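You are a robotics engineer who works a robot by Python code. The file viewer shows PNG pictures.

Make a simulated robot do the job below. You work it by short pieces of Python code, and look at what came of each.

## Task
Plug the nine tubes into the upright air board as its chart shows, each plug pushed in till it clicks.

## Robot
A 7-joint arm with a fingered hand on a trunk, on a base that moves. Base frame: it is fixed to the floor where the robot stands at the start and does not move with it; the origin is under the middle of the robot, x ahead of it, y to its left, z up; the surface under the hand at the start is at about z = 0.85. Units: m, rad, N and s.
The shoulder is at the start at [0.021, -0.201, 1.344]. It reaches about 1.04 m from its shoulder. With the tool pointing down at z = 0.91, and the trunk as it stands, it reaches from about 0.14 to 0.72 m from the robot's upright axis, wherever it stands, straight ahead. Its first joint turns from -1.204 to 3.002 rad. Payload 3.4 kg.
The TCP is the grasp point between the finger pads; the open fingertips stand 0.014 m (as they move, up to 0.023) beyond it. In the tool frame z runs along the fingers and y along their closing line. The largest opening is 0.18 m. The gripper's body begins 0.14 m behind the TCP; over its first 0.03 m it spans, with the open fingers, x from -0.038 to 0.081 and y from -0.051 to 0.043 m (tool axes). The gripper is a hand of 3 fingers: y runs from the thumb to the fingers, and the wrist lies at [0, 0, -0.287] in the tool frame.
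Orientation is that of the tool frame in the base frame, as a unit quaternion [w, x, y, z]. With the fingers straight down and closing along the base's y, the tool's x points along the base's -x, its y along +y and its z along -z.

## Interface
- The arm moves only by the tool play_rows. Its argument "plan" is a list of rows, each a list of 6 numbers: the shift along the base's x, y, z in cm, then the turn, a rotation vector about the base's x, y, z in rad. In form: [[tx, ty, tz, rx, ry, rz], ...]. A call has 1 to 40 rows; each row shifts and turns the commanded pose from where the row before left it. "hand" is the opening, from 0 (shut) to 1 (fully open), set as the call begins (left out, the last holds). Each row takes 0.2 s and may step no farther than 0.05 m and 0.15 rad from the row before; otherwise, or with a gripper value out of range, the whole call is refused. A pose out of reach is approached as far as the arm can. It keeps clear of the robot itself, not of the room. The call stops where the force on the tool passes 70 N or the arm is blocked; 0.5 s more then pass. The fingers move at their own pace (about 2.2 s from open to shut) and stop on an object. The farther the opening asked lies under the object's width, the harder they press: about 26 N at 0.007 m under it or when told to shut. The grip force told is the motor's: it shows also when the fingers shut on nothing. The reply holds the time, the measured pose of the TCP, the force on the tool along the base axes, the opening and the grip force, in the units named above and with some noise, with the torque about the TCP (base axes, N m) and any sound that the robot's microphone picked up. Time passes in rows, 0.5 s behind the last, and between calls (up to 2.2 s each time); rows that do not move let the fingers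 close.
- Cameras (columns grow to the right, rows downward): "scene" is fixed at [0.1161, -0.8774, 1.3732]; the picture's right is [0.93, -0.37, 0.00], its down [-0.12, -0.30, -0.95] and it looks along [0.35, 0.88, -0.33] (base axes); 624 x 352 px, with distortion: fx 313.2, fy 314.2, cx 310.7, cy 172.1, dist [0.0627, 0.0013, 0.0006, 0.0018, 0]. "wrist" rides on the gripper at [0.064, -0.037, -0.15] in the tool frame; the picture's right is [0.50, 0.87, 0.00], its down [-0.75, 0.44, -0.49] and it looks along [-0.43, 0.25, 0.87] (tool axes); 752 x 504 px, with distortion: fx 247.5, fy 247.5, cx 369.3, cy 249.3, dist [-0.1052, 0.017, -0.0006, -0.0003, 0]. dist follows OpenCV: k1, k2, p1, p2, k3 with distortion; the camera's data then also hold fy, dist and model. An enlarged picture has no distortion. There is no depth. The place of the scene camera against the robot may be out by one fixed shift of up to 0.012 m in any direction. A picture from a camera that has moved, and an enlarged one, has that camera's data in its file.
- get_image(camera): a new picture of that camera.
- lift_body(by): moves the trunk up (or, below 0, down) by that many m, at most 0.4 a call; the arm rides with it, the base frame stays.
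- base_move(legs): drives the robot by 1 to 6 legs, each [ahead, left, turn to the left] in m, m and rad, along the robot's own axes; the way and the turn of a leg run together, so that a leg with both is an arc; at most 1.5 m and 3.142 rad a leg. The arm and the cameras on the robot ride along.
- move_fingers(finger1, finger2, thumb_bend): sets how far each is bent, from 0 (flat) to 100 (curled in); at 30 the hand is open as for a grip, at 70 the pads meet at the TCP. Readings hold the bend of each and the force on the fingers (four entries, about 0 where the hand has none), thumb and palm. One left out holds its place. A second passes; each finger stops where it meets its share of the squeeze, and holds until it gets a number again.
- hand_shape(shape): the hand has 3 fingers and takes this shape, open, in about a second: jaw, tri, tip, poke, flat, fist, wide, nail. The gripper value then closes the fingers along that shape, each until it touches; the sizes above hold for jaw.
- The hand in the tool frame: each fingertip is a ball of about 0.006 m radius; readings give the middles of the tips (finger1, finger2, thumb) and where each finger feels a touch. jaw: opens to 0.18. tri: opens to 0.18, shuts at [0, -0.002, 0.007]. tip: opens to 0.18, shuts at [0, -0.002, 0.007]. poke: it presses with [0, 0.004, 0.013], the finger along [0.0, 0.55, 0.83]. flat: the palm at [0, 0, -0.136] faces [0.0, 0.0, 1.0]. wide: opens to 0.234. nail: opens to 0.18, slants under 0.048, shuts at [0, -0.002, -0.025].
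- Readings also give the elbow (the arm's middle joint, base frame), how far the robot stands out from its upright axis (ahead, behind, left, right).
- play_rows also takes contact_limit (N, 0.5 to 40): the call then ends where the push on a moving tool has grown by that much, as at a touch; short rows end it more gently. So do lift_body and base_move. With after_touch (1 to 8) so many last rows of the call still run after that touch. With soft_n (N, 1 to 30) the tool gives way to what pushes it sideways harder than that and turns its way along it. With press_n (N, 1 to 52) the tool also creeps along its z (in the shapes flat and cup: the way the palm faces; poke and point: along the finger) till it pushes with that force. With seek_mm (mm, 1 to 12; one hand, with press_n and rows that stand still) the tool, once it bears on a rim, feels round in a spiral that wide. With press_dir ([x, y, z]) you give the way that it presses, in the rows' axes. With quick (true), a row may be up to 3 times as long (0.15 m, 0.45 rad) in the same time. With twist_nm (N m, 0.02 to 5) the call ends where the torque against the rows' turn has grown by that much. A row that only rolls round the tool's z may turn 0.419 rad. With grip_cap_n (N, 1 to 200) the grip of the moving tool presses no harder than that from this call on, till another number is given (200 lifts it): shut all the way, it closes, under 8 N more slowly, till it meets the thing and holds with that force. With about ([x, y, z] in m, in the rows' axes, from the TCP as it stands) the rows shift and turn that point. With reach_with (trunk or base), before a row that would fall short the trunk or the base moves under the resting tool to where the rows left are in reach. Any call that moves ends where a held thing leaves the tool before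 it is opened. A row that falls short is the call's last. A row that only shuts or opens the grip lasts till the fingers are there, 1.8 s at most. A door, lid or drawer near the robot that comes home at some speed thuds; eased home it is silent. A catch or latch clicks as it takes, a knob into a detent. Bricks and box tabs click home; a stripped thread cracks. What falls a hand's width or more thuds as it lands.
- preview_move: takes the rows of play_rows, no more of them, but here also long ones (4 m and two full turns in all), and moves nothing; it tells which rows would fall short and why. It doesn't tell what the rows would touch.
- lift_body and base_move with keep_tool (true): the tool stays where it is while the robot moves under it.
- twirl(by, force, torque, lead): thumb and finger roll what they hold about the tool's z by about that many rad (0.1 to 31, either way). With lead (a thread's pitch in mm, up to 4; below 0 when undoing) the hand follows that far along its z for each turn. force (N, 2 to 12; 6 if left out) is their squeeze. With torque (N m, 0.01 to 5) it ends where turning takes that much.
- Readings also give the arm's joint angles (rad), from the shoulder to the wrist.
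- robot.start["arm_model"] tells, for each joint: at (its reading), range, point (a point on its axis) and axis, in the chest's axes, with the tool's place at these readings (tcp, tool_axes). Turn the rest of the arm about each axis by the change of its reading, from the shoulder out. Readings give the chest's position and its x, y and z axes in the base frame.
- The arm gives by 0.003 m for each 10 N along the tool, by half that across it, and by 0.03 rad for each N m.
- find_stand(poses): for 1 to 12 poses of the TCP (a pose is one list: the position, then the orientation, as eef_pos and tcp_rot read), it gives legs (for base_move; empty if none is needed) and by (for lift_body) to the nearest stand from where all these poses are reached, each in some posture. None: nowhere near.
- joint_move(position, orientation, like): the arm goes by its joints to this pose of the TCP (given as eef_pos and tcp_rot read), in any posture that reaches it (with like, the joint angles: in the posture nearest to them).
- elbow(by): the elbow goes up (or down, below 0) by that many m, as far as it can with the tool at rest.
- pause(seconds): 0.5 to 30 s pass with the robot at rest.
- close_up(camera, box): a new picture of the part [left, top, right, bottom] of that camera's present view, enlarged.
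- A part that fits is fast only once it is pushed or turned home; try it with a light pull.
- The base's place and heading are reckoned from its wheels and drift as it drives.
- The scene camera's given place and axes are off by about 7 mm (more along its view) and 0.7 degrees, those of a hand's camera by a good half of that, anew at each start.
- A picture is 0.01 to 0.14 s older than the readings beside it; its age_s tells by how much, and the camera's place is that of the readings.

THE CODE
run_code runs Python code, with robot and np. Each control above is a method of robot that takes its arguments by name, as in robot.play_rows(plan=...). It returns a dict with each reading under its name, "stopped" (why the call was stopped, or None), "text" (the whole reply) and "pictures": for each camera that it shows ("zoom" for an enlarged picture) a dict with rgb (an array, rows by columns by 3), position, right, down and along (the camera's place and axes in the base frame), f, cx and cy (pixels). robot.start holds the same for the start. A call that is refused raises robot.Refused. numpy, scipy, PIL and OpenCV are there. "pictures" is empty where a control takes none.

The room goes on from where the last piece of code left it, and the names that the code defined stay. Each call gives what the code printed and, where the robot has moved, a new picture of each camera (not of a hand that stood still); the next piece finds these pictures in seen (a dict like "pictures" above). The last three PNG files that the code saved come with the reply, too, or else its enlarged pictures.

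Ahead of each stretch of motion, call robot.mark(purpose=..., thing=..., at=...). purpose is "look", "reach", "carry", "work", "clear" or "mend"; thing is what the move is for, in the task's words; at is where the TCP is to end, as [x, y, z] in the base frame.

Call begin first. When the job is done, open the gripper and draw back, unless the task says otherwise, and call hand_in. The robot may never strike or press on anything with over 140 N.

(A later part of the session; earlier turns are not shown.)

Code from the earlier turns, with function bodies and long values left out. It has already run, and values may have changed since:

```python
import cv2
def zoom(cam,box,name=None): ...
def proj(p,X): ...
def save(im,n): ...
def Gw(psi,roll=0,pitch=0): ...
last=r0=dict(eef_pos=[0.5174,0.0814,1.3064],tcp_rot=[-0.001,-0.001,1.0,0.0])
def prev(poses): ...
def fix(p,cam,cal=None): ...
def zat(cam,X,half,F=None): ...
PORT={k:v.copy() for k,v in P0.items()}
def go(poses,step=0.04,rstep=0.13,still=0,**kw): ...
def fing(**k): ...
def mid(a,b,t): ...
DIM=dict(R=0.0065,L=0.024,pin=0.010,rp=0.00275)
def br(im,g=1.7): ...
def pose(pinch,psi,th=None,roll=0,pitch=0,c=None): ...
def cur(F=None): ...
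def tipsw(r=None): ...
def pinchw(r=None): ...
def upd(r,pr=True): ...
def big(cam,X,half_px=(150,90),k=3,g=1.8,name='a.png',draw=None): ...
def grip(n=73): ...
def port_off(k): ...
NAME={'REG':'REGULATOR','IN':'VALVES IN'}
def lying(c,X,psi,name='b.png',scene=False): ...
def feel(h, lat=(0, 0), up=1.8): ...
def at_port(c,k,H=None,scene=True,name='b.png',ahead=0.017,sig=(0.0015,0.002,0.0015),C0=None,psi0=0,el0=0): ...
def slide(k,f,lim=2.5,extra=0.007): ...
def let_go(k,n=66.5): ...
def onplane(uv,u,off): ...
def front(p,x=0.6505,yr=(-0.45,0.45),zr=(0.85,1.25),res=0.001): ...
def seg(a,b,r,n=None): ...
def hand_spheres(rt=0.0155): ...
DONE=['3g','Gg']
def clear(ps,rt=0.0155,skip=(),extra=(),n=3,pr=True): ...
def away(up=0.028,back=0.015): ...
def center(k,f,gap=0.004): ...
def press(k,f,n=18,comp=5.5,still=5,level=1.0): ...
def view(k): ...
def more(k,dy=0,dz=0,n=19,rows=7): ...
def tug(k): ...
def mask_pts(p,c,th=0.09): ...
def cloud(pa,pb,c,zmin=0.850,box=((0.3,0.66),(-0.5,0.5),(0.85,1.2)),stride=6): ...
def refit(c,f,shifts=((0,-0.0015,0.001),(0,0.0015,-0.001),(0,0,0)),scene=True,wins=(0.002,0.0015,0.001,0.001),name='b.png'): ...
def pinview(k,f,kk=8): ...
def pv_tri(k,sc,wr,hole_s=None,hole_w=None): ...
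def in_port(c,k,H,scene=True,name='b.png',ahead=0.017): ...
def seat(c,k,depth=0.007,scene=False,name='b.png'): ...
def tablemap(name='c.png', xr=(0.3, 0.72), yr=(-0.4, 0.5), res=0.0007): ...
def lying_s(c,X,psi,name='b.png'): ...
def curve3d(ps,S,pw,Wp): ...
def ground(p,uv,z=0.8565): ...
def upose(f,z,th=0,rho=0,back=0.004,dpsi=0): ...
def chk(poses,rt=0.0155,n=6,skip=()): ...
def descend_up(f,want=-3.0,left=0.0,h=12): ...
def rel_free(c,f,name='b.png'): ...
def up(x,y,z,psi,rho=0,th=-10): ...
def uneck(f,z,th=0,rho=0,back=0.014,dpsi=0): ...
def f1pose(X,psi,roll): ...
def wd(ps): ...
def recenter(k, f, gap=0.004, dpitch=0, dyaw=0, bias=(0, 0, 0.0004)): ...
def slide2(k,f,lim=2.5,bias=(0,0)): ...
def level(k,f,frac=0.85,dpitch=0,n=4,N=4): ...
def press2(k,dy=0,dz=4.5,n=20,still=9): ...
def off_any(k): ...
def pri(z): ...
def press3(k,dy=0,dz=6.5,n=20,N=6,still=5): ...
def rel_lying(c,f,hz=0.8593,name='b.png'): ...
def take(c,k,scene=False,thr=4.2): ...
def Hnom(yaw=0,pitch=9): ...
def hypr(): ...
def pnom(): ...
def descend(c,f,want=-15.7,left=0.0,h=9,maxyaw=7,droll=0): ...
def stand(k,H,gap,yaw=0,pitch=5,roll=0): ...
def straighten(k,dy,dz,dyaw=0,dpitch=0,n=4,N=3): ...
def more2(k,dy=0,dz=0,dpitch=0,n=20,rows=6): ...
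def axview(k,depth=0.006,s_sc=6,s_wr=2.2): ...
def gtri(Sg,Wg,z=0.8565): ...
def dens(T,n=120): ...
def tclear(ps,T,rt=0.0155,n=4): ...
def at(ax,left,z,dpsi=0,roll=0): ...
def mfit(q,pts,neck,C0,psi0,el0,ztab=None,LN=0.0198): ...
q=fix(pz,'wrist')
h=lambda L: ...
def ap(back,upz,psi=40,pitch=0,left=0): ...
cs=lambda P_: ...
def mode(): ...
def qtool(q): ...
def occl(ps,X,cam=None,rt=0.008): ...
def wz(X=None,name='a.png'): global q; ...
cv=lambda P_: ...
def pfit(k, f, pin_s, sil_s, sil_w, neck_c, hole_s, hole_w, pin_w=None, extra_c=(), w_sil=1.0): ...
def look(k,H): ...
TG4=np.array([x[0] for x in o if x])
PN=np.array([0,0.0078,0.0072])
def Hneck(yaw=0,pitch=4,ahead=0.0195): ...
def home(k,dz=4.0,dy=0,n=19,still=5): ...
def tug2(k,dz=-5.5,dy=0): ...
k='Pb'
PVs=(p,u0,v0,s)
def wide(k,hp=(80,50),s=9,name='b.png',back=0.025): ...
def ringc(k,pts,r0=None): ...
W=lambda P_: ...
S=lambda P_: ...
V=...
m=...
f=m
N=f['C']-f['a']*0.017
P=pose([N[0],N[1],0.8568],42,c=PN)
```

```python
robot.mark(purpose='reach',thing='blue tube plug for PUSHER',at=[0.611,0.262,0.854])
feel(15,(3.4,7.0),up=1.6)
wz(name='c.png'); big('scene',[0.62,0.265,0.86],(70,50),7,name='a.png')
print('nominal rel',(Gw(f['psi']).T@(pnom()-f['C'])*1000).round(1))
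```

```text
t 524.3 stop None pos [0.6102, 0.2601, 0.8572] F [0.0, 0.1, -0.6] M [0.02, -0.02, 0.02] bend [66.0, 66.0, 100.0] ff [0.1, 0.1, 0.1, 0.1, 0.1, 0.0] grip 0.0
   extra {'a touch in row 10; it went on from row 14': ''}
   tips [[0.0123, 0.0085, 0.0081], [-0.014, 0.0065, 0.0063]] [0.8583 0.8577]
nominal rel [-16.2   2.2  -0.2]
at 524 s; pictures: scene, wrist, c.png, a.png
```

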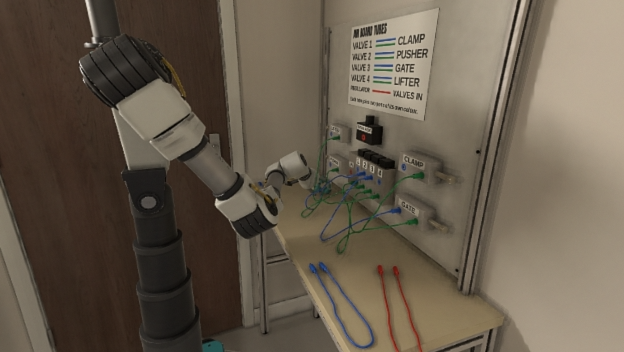

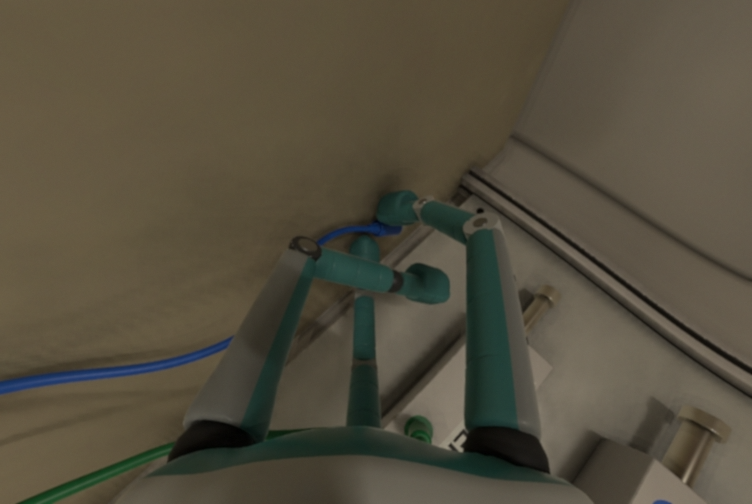

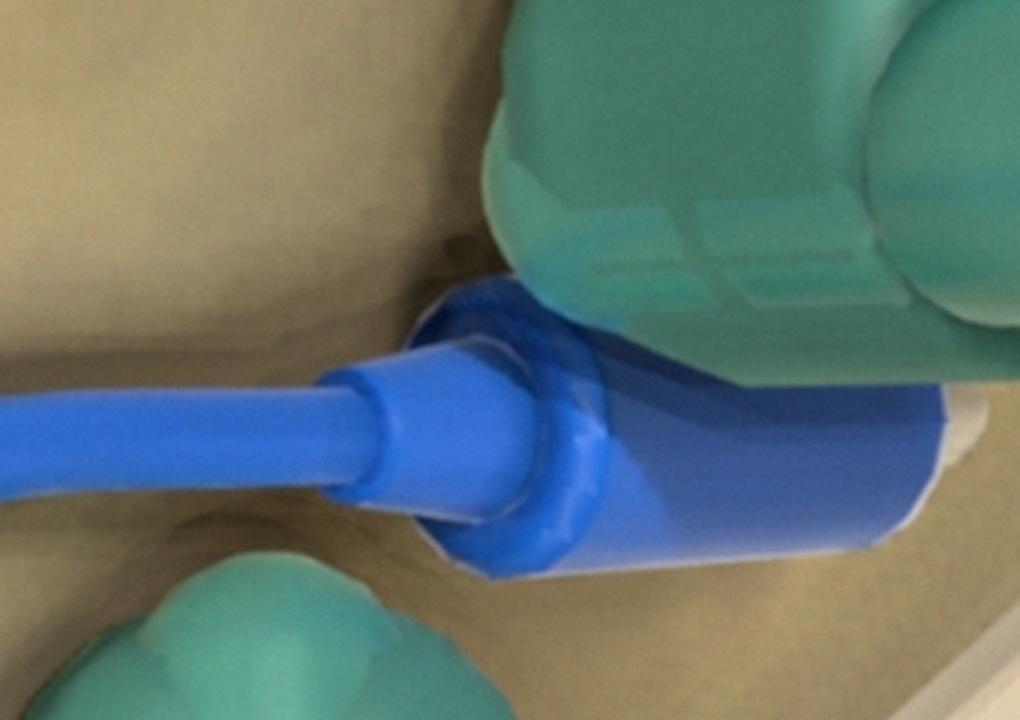

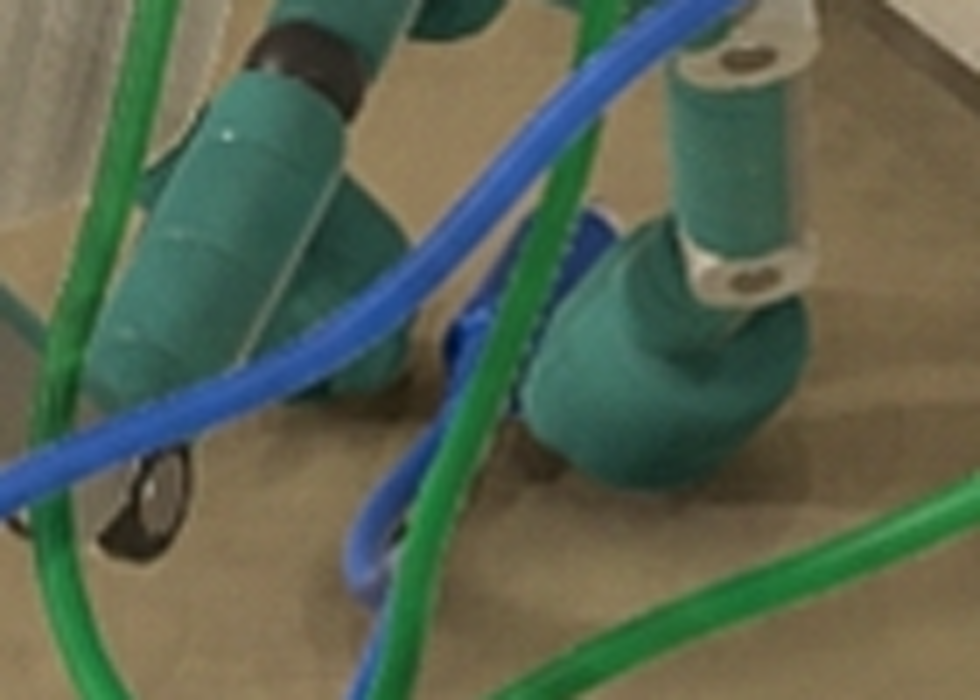

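```python
ok=grip(73); mode(); wz(name='a.png')
robot.mark(purpose='carry',thing='blue tube plug to PUSHER blue port',at=[float(x) for x in V[-1][0]])
if ok:
    upd(robot.play_rows(plan=[[0,0,0.25,0,0,0],[-0.1,0,0.45,0,0,0],[-0.4,0.1,0.5,0,0,0]],grip_cap_n=12)); mode(); wz(name='c.png'); big('scene',pinchw(),(70,50),7,name='b.png')
```

```text
t 525.6 stop None pos [0.6103, 0.2615, 0.8577] F [-0.05, 0.37, 1.32] M [0.01, 0.01, 0.03] bend [70.0, 70.0, 100.0] ff [7.0, 4.9, 0.0, 0.1, 0.0, 0.0] grip 6.0
   extra {'touch': [[0.0046, 0.0047, 0.009], [-0.0023, 0.0038, 0.0081], None]}
   tips [[0.0073, 0.0035, 0.0054], [-0.0075, 0.0046, 0.005]] [0.8584 0.8595]
   MODE ff [7.0, 4.9] sep 14.8 y 3.5 4.6 fw 2.7 up -2.0 lat 3.4
t 527.4 stop None pos [0.6053, 0.2626, 0.8688] F [-0.2, -0.6, -0.1] M [0.01, 0.0, 0.04] bend [70.0, 70.0, 100.0] ff [5.5, 4.7, 0.0, 0.0, 0.0, 0.1] grip 5.4
   extra {'touch': [[0.0033, 0.0036, 0.0078], [-0.0027, 0.0041, 0.0075], None]}
   MODE ff [5.5, 4.7] sep 14.8 y 3.5 3.9 fw 1.8 up -1.3 lat 3.0
at 527 s; pictures: scene, wrist, a.png, c.png, b.png
```

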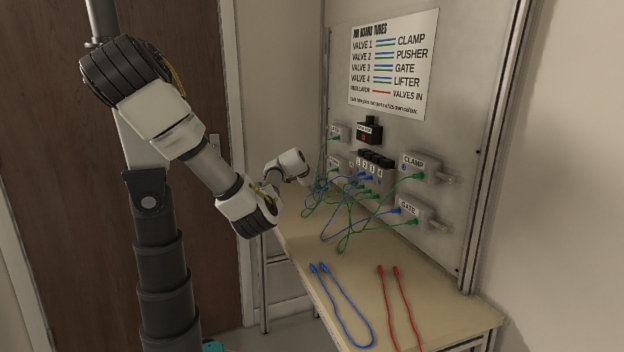

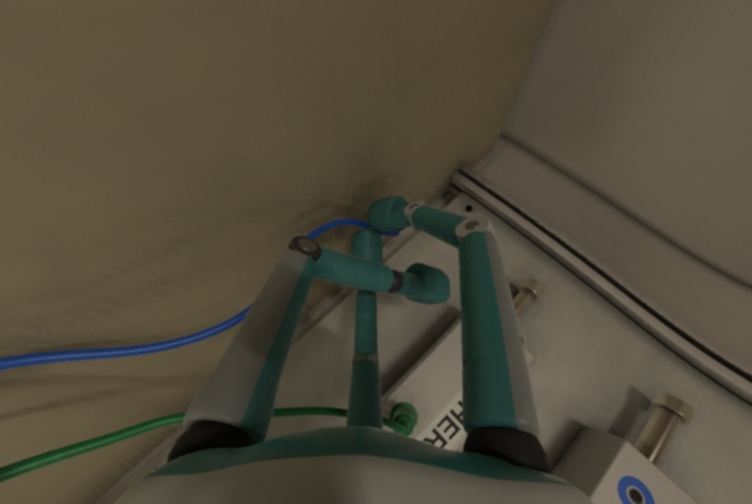

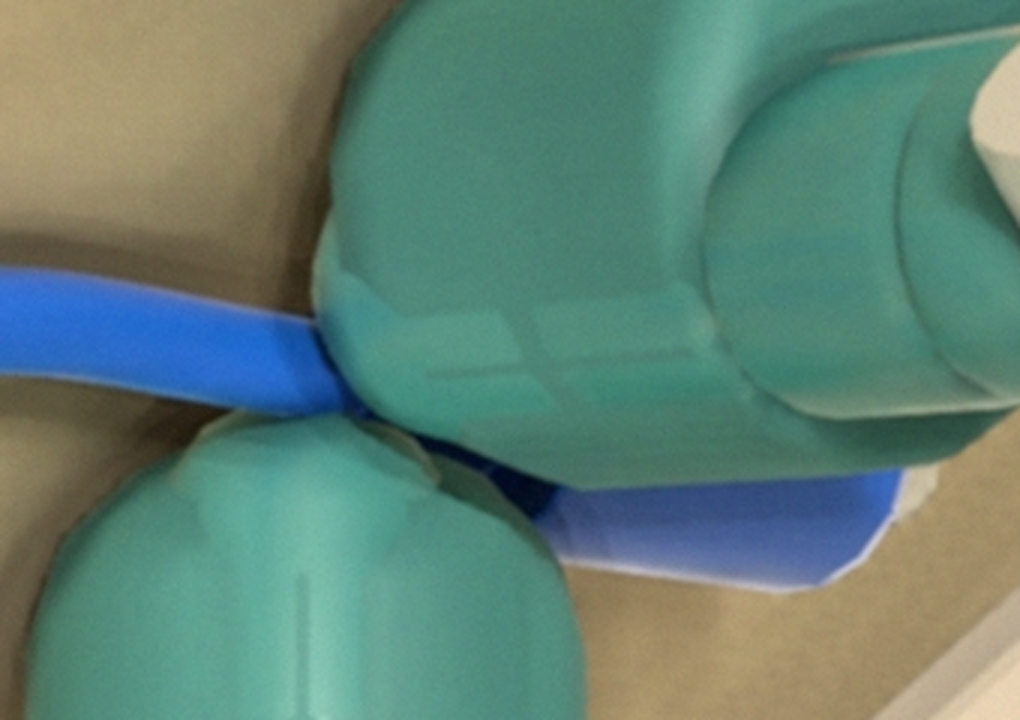

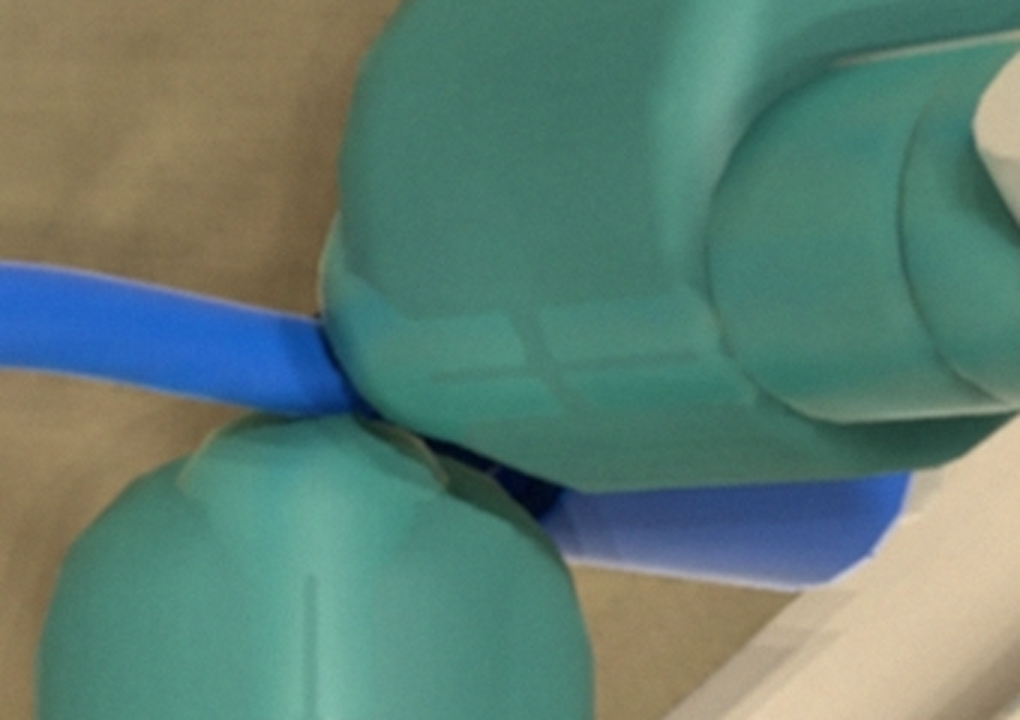

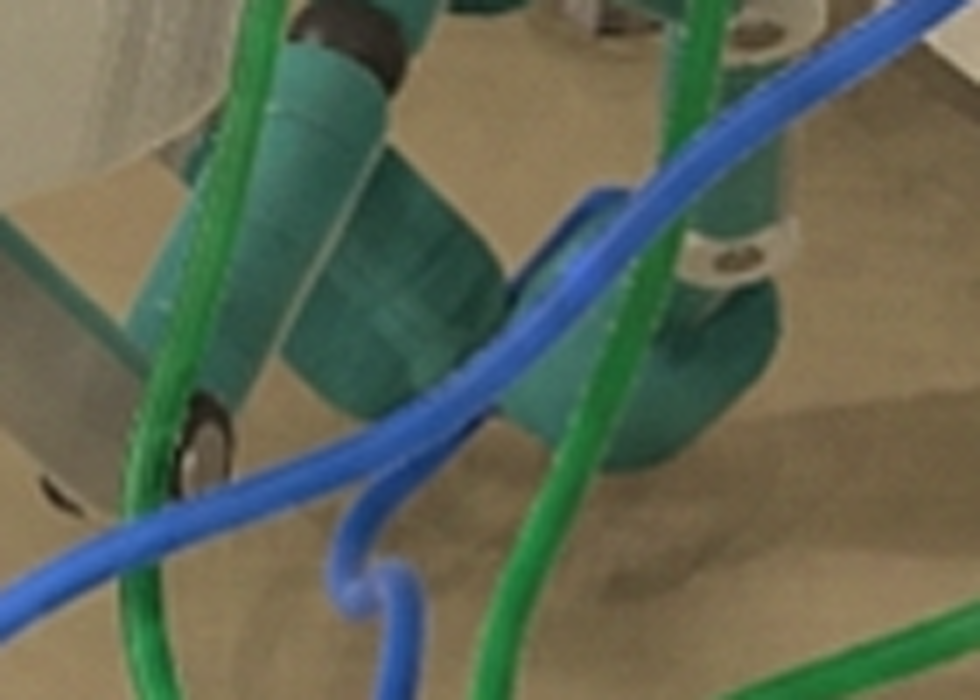

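```python
H=Hneck(0,2)
V=[pose([0.600,0.269,0.878],32,c=PN),pose([0.582,0.272,0.905],18,c=PN),pose([0.572,0.272,0.945],6,c=PN),stand(k,H,0.03,0,3),stand(k,H,0.010,0,3)]
def safe(V,rt=0.009,lim=5,**kw):
    a=cur(); w=[]
    for b in V:
        w.append(min(clear(mid(a,b,t),rt=rt,pr=False,**kw) for t in np.linspace(0.15,1,6))); a=b
    t=prev(V)['text']; print('   clearance per leg',w,'|',t.split('\n')[0] if 'every row' in t else t)
    return 'every row' in t and min(w)>=lim
if safe(V):
    go(V,step=0.025,still=1); mode(); f=look(k,H)
```

```text
clearance per leg [12, 16, 34, 44, 40] | every row is in reach
t 530.3 stop None pos [0.5914, 0.2696, 0.9761] F [0.5, 0.8, -0.7] M [-0.02, -0.01, 0.06] bend [70.0, 70.0, 100.0] ff [4.8, 3.8, 0.0, 0.0, 0.0, 0.0] grip 4.1
   extra {'touch': [[0.0026, 0.0042, 0.0077], [-0.0035, 0.0041, 0.0078], None]}
   err mm [ 0.5 -0.2  0. ] deg [-0.01 -0.17  0.17] q [0.635, -0.332, -1.227, 1.323, -0.291, -1.569, 1.23]
   MODE ff [4.8, 3.8] sep 12.9 y 3.5 5.4 fw 1.3 up -1.5 lat 3.0
   view offset mm [0.  2.  1.3] ['IN', '1g', '1b']
   predicted psi 0.2 el -0.8 ball-port [-12.3  -2.1  -1.1]
split at 720
at 530 s; pictures: scene, wrist, a.png, c.png
```

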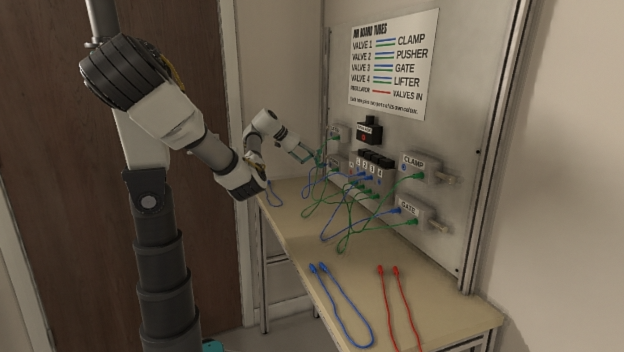

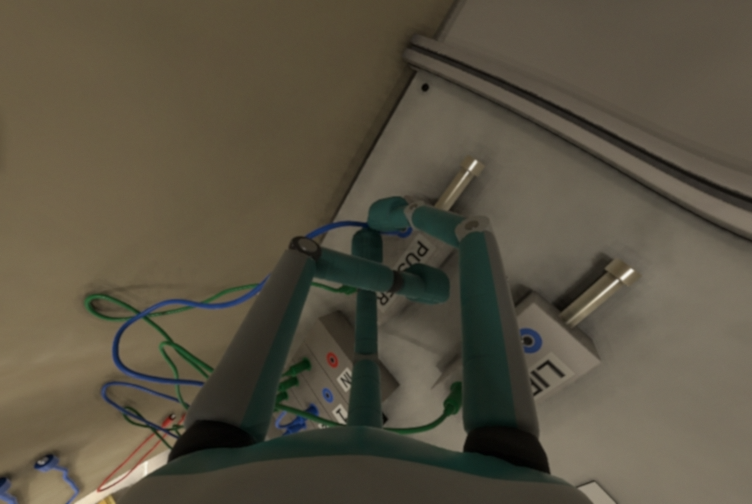

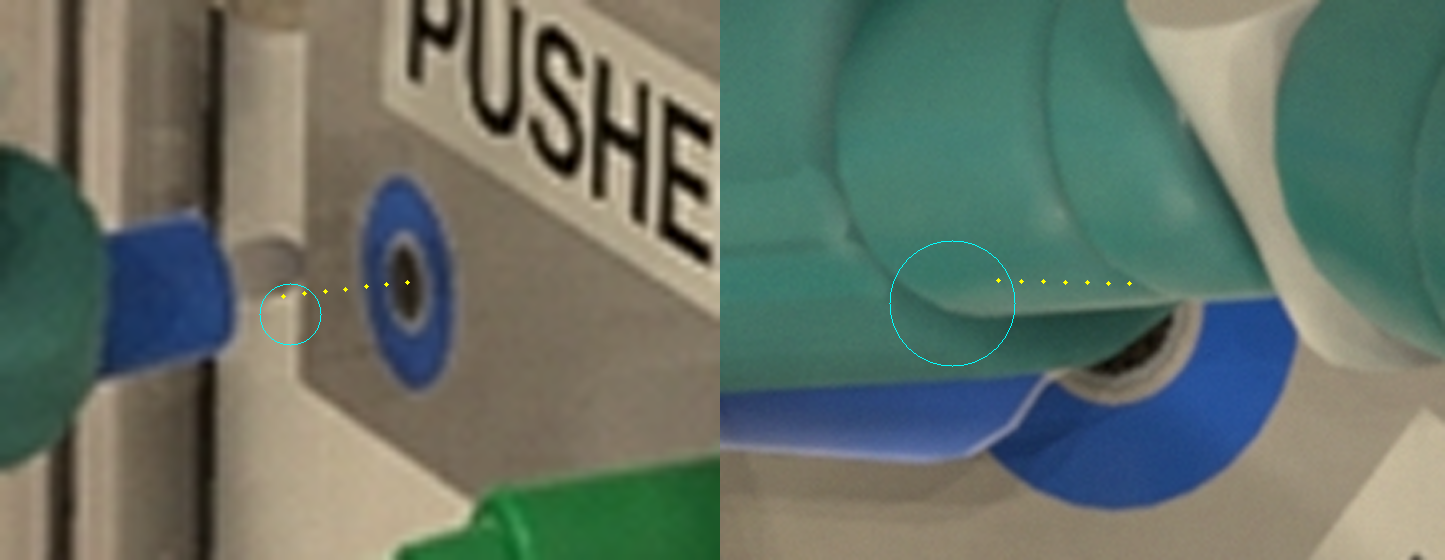

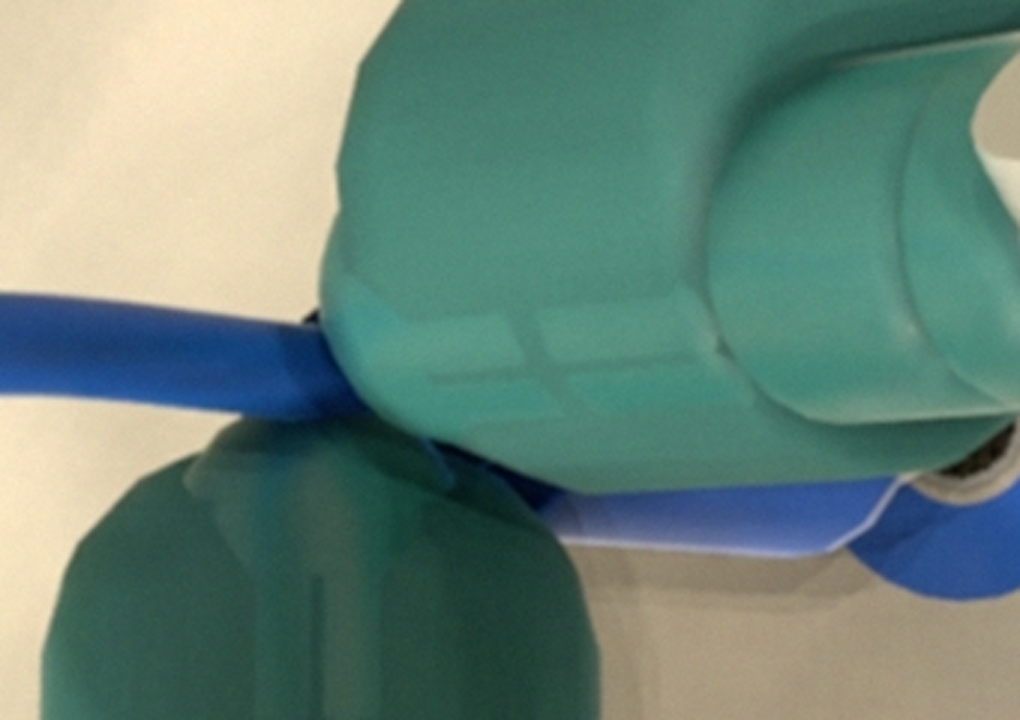

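```python
hw=ringc(k,[(995,458),(1050,497),(1115,510),(1190,495),(1250,450),(1285,392),(1297,340)],r0=0.00915)
g=pfit(k,f,(275,268),[(110,233),(190,212),(215,240),(235,300),(228,345),(105,378)],[(722,448),(850,458),(930,463),(975,455),(1015,425),(1040,385)],(325,378),(407,282),hw,
       extra_c=[(565,542),(700,551),(800,556),(840,547),(878,517),(900,482)]); hypr()
```

```text
ring r 9.15 off [ 0.  -1.4  0.3] res [ 0.07  0.   -0.1  -0.01  0.06  0.06 -0.04  0.  ] hole_w [1117.  311.]
   res [-0.2  0.6 -0.   0.4 -0.  -1.3 -0.7  0.1  0.4  0.5  0.1 -0.5 -0.8 -0.3 -0.2  0.3  0.5  0.5  0.5 -1.3  0.9 -0.6]
   psi 1.9 el 6.8 ball - port [-12.    1.4   2.4] neck(17)-pinch [ 1.8  0.2 -2.3]
hand yaw,pitch,roll [ 0.2  2.8 -0. ]
at 530 s; pictures: none, as the robot has not moved
```

```python
recenter(k,g,gap=0.0025,dpitch=4.5,dyaw=-1.5,bias=(0,0,0)); H=g['H']; mode(); f=look(k,H)
```

```text
t 531.1 stop None pos [0.5982, 0.2693, 0.9761] F [0.1, 0.1, -1.0] M [-0.01, -0.02, -0.02] bend [70.0, 70.0, 100.0] ff [4.9, 3.8, 0.1, 0.0, 0.0, 0.0] grip 4.6
   extra {'touch': [[0.0034, 0.004, 0.0076], [-0.0026, 0.0042, 0.0081], None]}
   MODE ff [4.9, 3.8] sep 12.9 y 3.5 5.4 fw 1.3 up -1.6 lat 3.0
   view offset mm [0.  1.8 0.5] ['IN', '1b']
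   predicted psi 0.3 el 2.4 ball-port [-6.1  0.4  0.8]
split at 720
at 531 s; pictures: scene, wrist, a.png, c.png
```

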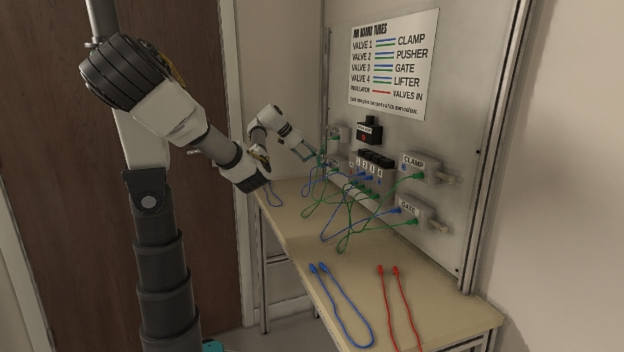

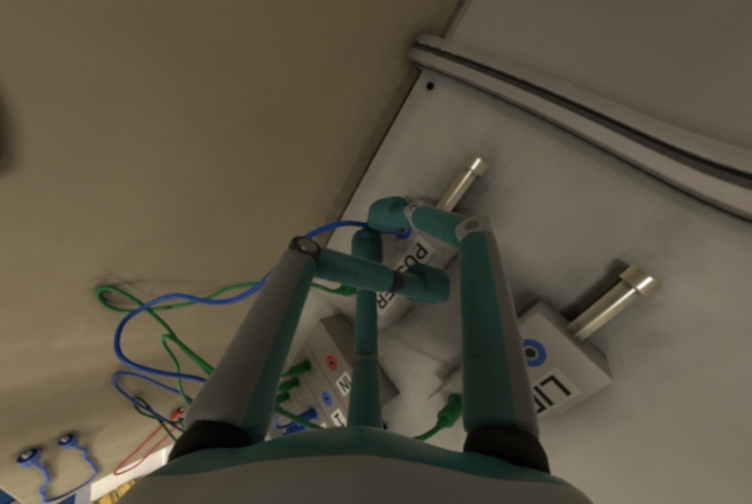

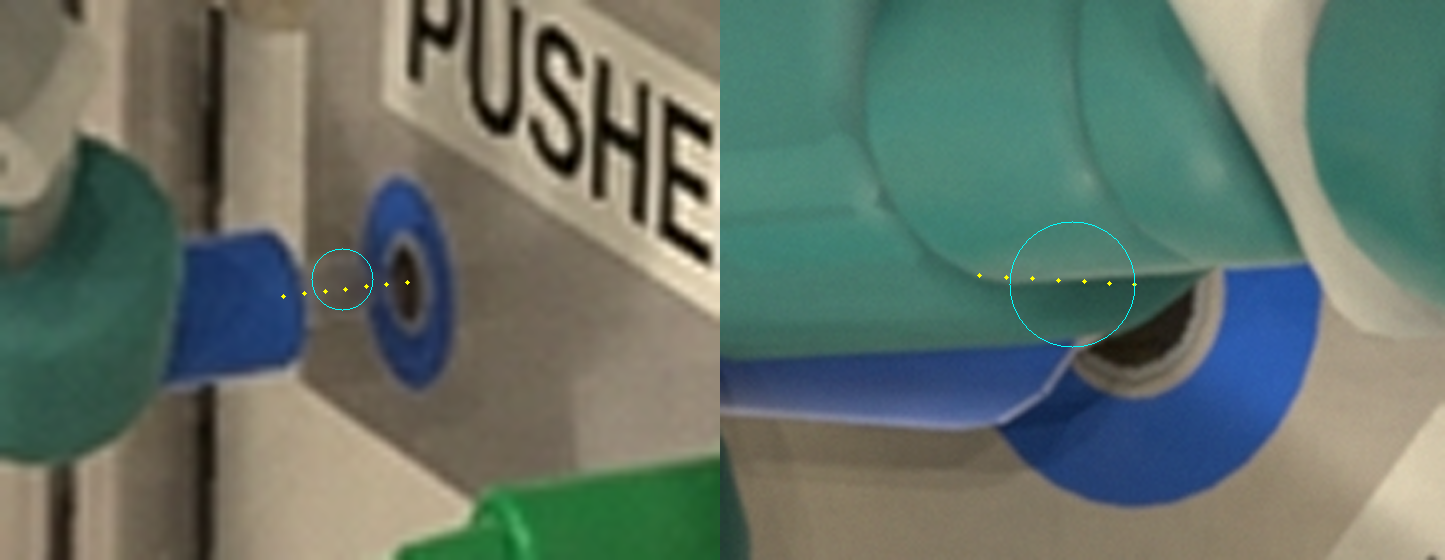

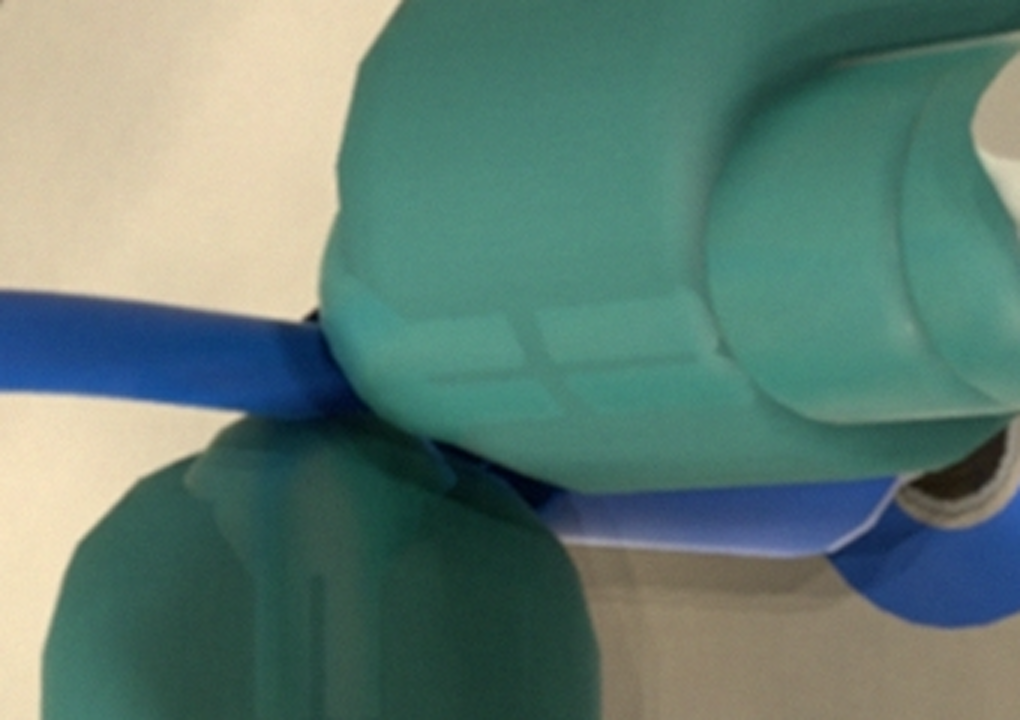

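```python
hw=ringc(k,[(1003,435),(1060,488),(1135,507),(1210,490),(1270,443),(1308,375),(1321,305)],r0=0.00915)
g=pfit(k,f,(345,293),[(188,240),(265,229),(290,255),(306,315),(296,362),(175,385)],[(722,413),(850,422),(950,430),(1000,423),(1045,392),(1068,352)],(325,378),(407,282),hw,
       extra_c=[(565,542),(700,551),(800,556),(840,547),(878,517),(900,482)])
```

```text
ring r 9.15 off [ 0.  -0.4  0.7] res [ 0.09  0.04 -0.09 -0.05  0.04  0.05  0.03  0.01] hole_w [1139.  301.]
   res [ 0.5  0.5  0.5  0.8  0.1 -1.7 -0.6 -0.1  0.6  0.4  0.2 -0.9 -0.8 -0.3 -0.2  0.3  0.5  0.6  0.8 -1.4  1.2 -0.4]
   psi 0.4 el 2.5 ball - port [-5.4  0.5 -0.3] neck(17)-pinch [ 2.7 -0.1 -2.7]
at 531 s; pictures: none, as the robot has not moved
```

```python
def slidein(k,g,depth=5.5,lim=2.2):
    B=g['tip']-g['a']*DIM['rp']; e=(PORT[k]-B)*100; L=e[0]-0.275+depth/10; n=int(np.ceil((L-0.12)/0.18))
    robot.mark(purpose='work',thing='push the plug into port '+NAME[k],at=[float(x) for x in last['eef_pos']+np.array([L/100+0.005,0,0])])
    r=upd(robot.play_rows(plan=[[0.12,float(e[1]),float(e[2]),0,0,0]]+[[float((L-0.12)/n),0,0,0,0,0]]*n,contact_limit=lim)); mode()
    axview(k,0.004); return r
H=g['H']; r=slidein(k,g)
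```

```text
t 532.7 stop stopped in row 5: the force on the tool changed by as much as was asked; the commanded pose now lies on the row's line, as far along as the tool got pos [0.604, 0.2679, 0.9776] F [0.0, 0.0, -0.3] M [-0.04, 0.02, -0.02] bend [70.0, 70.0, 100.0] ff [5.1, 5.2, 0.0, 0.0, 0.0, 0.1] grip 5.1
   extra {'touch': [[0.003, 0.0044, 0.0096], [-0.0028, 0.0051, 0.01], None], 'stopped in row 5': "the force on the tool changed by as much as was asked; the commanded pose now lies on the row's line, as far along as the tool got"}
   MODE ff [5.1, 5.2] sep 11.7 y 2.9 3.9 fw 4.3 up -1.8 lat 2.9
   view offset mm [0.  0.5 0.7] ['IN', '1b']
at 533 s; pictures: scene, wrist, a.png, b.png
```

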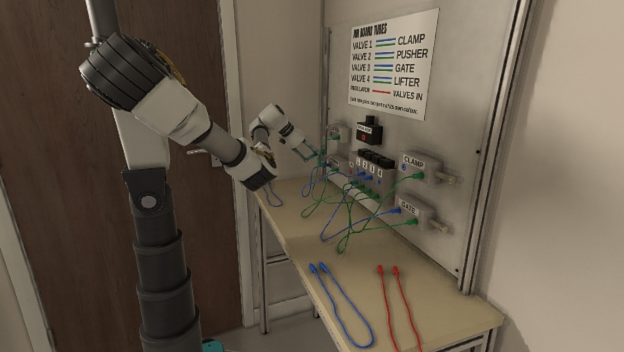

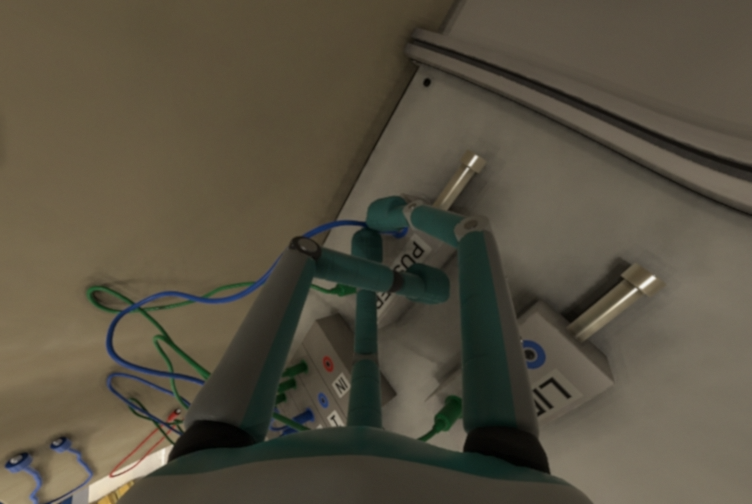

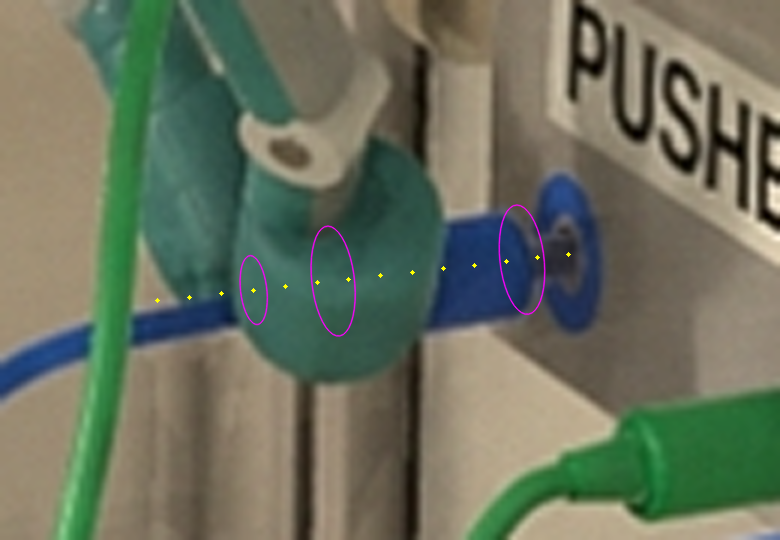

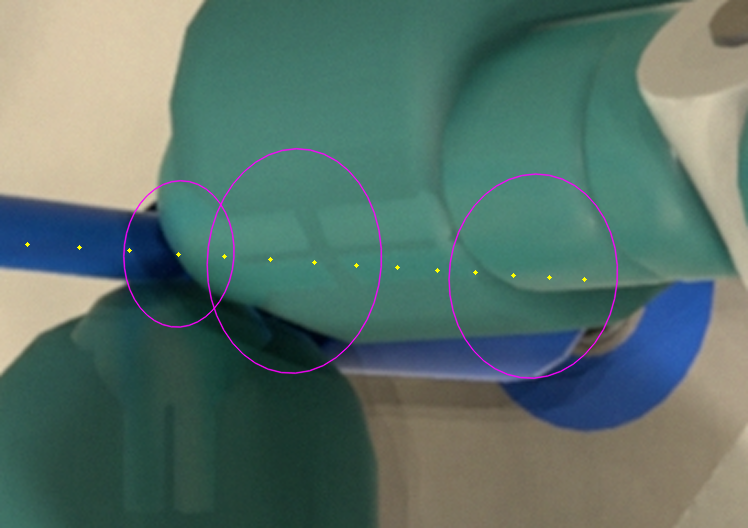

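```python
home(k,dz=4.5,dy=0.3)
```

```text
t 535.3 stop None pos [0.6187, 0.2708, 0.9823] F [-11.9, -0.43, 0.63] M [0.0, 0.1, 0.0] bend [71.0, 71.0, 100.0] ff [9.9, 12.6, 0.1, 0.0, 0.1, 0.0] grip 11.6
   extra {'touch': [[0.0035, -0.0012, 0.0099], [-0.0052, -0.0013, 0.0104], None], 'heard': 'snap'}
   MODE ff [9.9, 12.6] sep 12.9 y -3.9 -3.2 fw 6.6 up -2.5 lat 4.3
   HEARD snap [-32.2   1.4   3.5]
   view offset mm [ 0.   1.3 -0.9] ['IN', '1b']
at 535 s; pictures: scene, wrist, a.png, b.png
```

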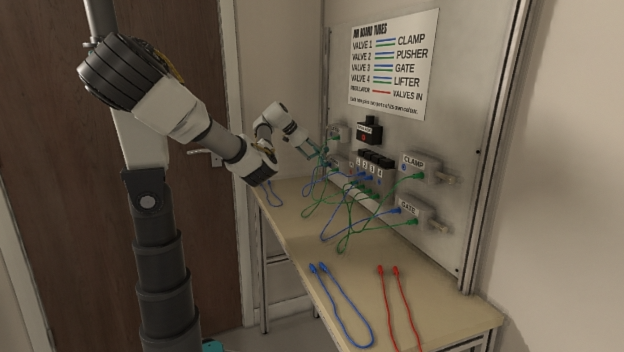

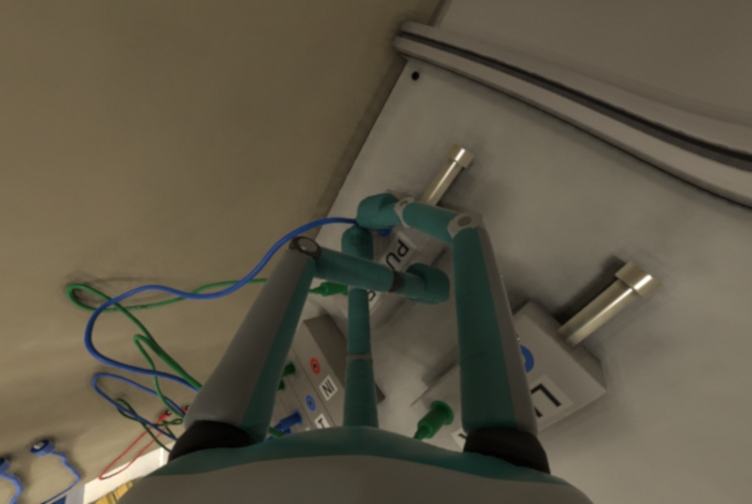

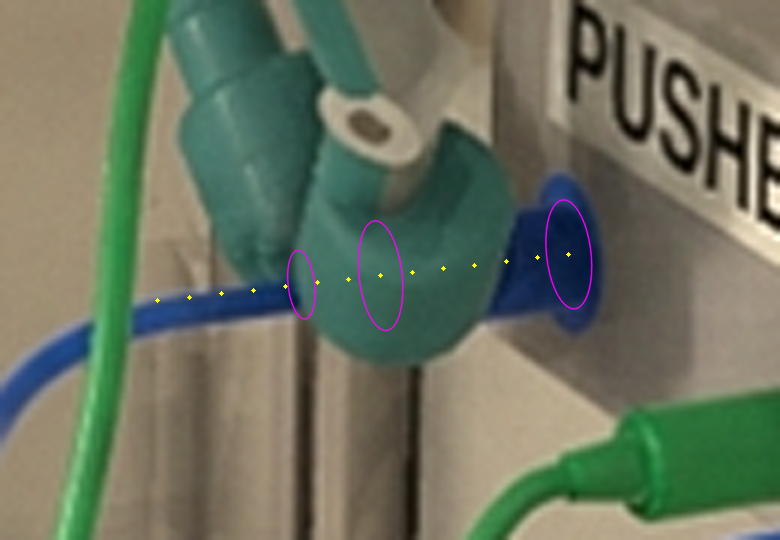

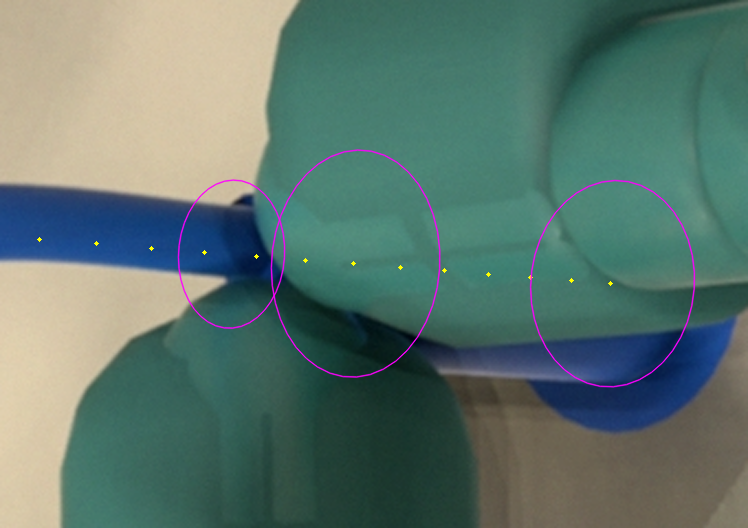

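```python
tug2(k); let_go(k); DONE.append(k)
big('scene',[0.63,0.225,0.974],(100,60),7,name='a.png')
save(br(zat('wrist',[0.635,0.198,0.974],0.03)['rgb'],1.8),'b.png')
```

```text
t 536.8 stop stopped in row 5: the held thing left the tool; the commanded pose is now the measured one pos [0.5998, 0.2701, 0.9776] F [0.35, 0.59, 1.88] M [0.02, 0.05, 0.02] bend [70.0, 70.0, 100.0] ff [0.0, 0.0, 0.0, 0.0, 0.0, 0.0] grip 0.1
   extra {'stopped in row 5': 'the held thing left the tool; the commanded pose is now the measured one'}
   pinch-port [-39.3  -2.4   3.5]
t 537.9 stop None pos [0.6002, 0.27, 0.9774] F [0.01, 0.03, 0.22] M [0.0, 0.0, -0.03] bend [66.0, 66.0, 100.0] ff [0.0, 0.0, 0.0, 0.0, 0.0, 0.0] grip 0.1
at 538 s; pictures: scene, wrist, a.png, b.png
```

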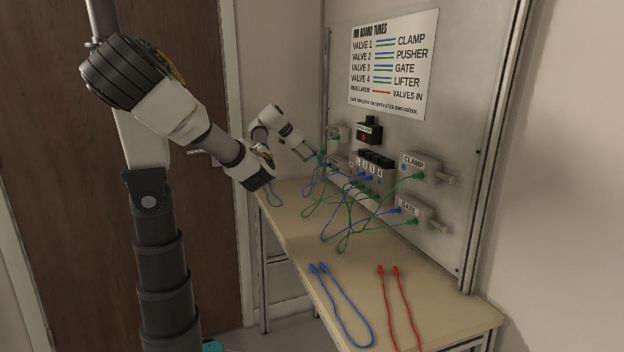

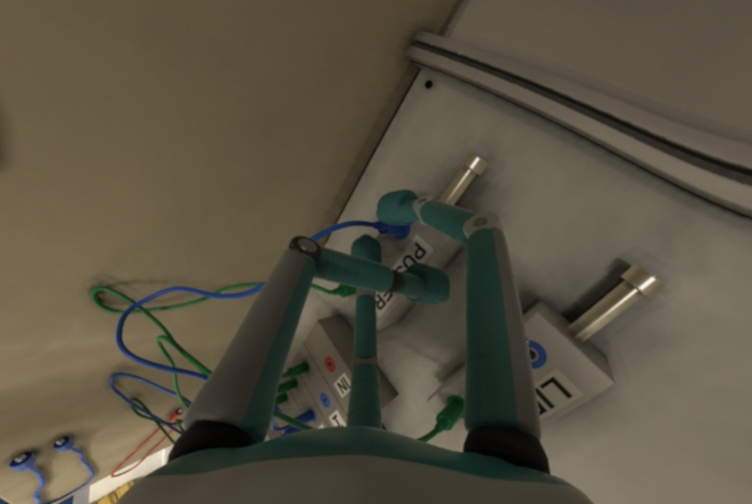

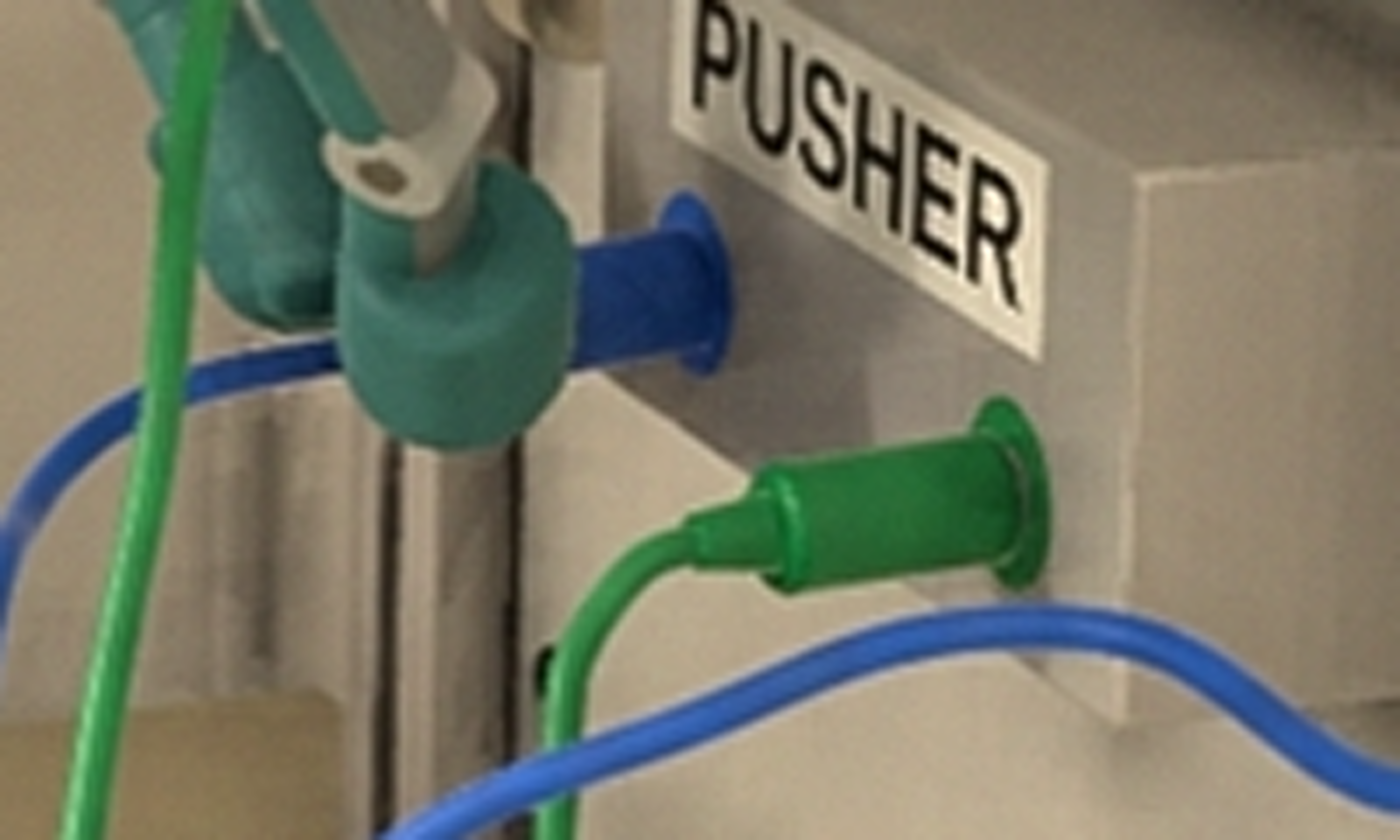

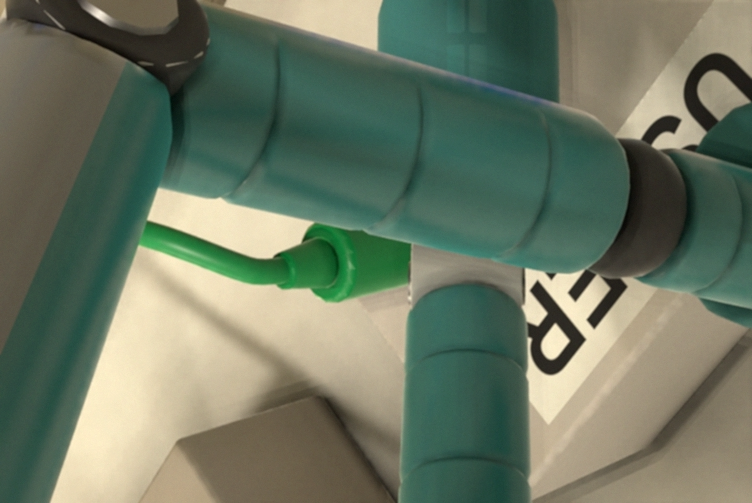

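```python
p0,u0,v0,s0=PVs
p1=fix(zat('scene',PORT['Pb']-[0.025,0,0],0.02),'scene')
ims=[]
for p in (p0,p1):
    u,v=proj(p,PORT['Pg']-[0.018,0,0])[0].astype(int)
    ims.append(cv2.resize(br(p['rgb'],1.8)[v-22:v+22,u-45:u+45],None,fx=12,fy=12,interpolation=cv2.INTER_CUBIC))
save(np.vstack(ims),'a.png')
```

```text
at 538 s; pictures: a.png
```

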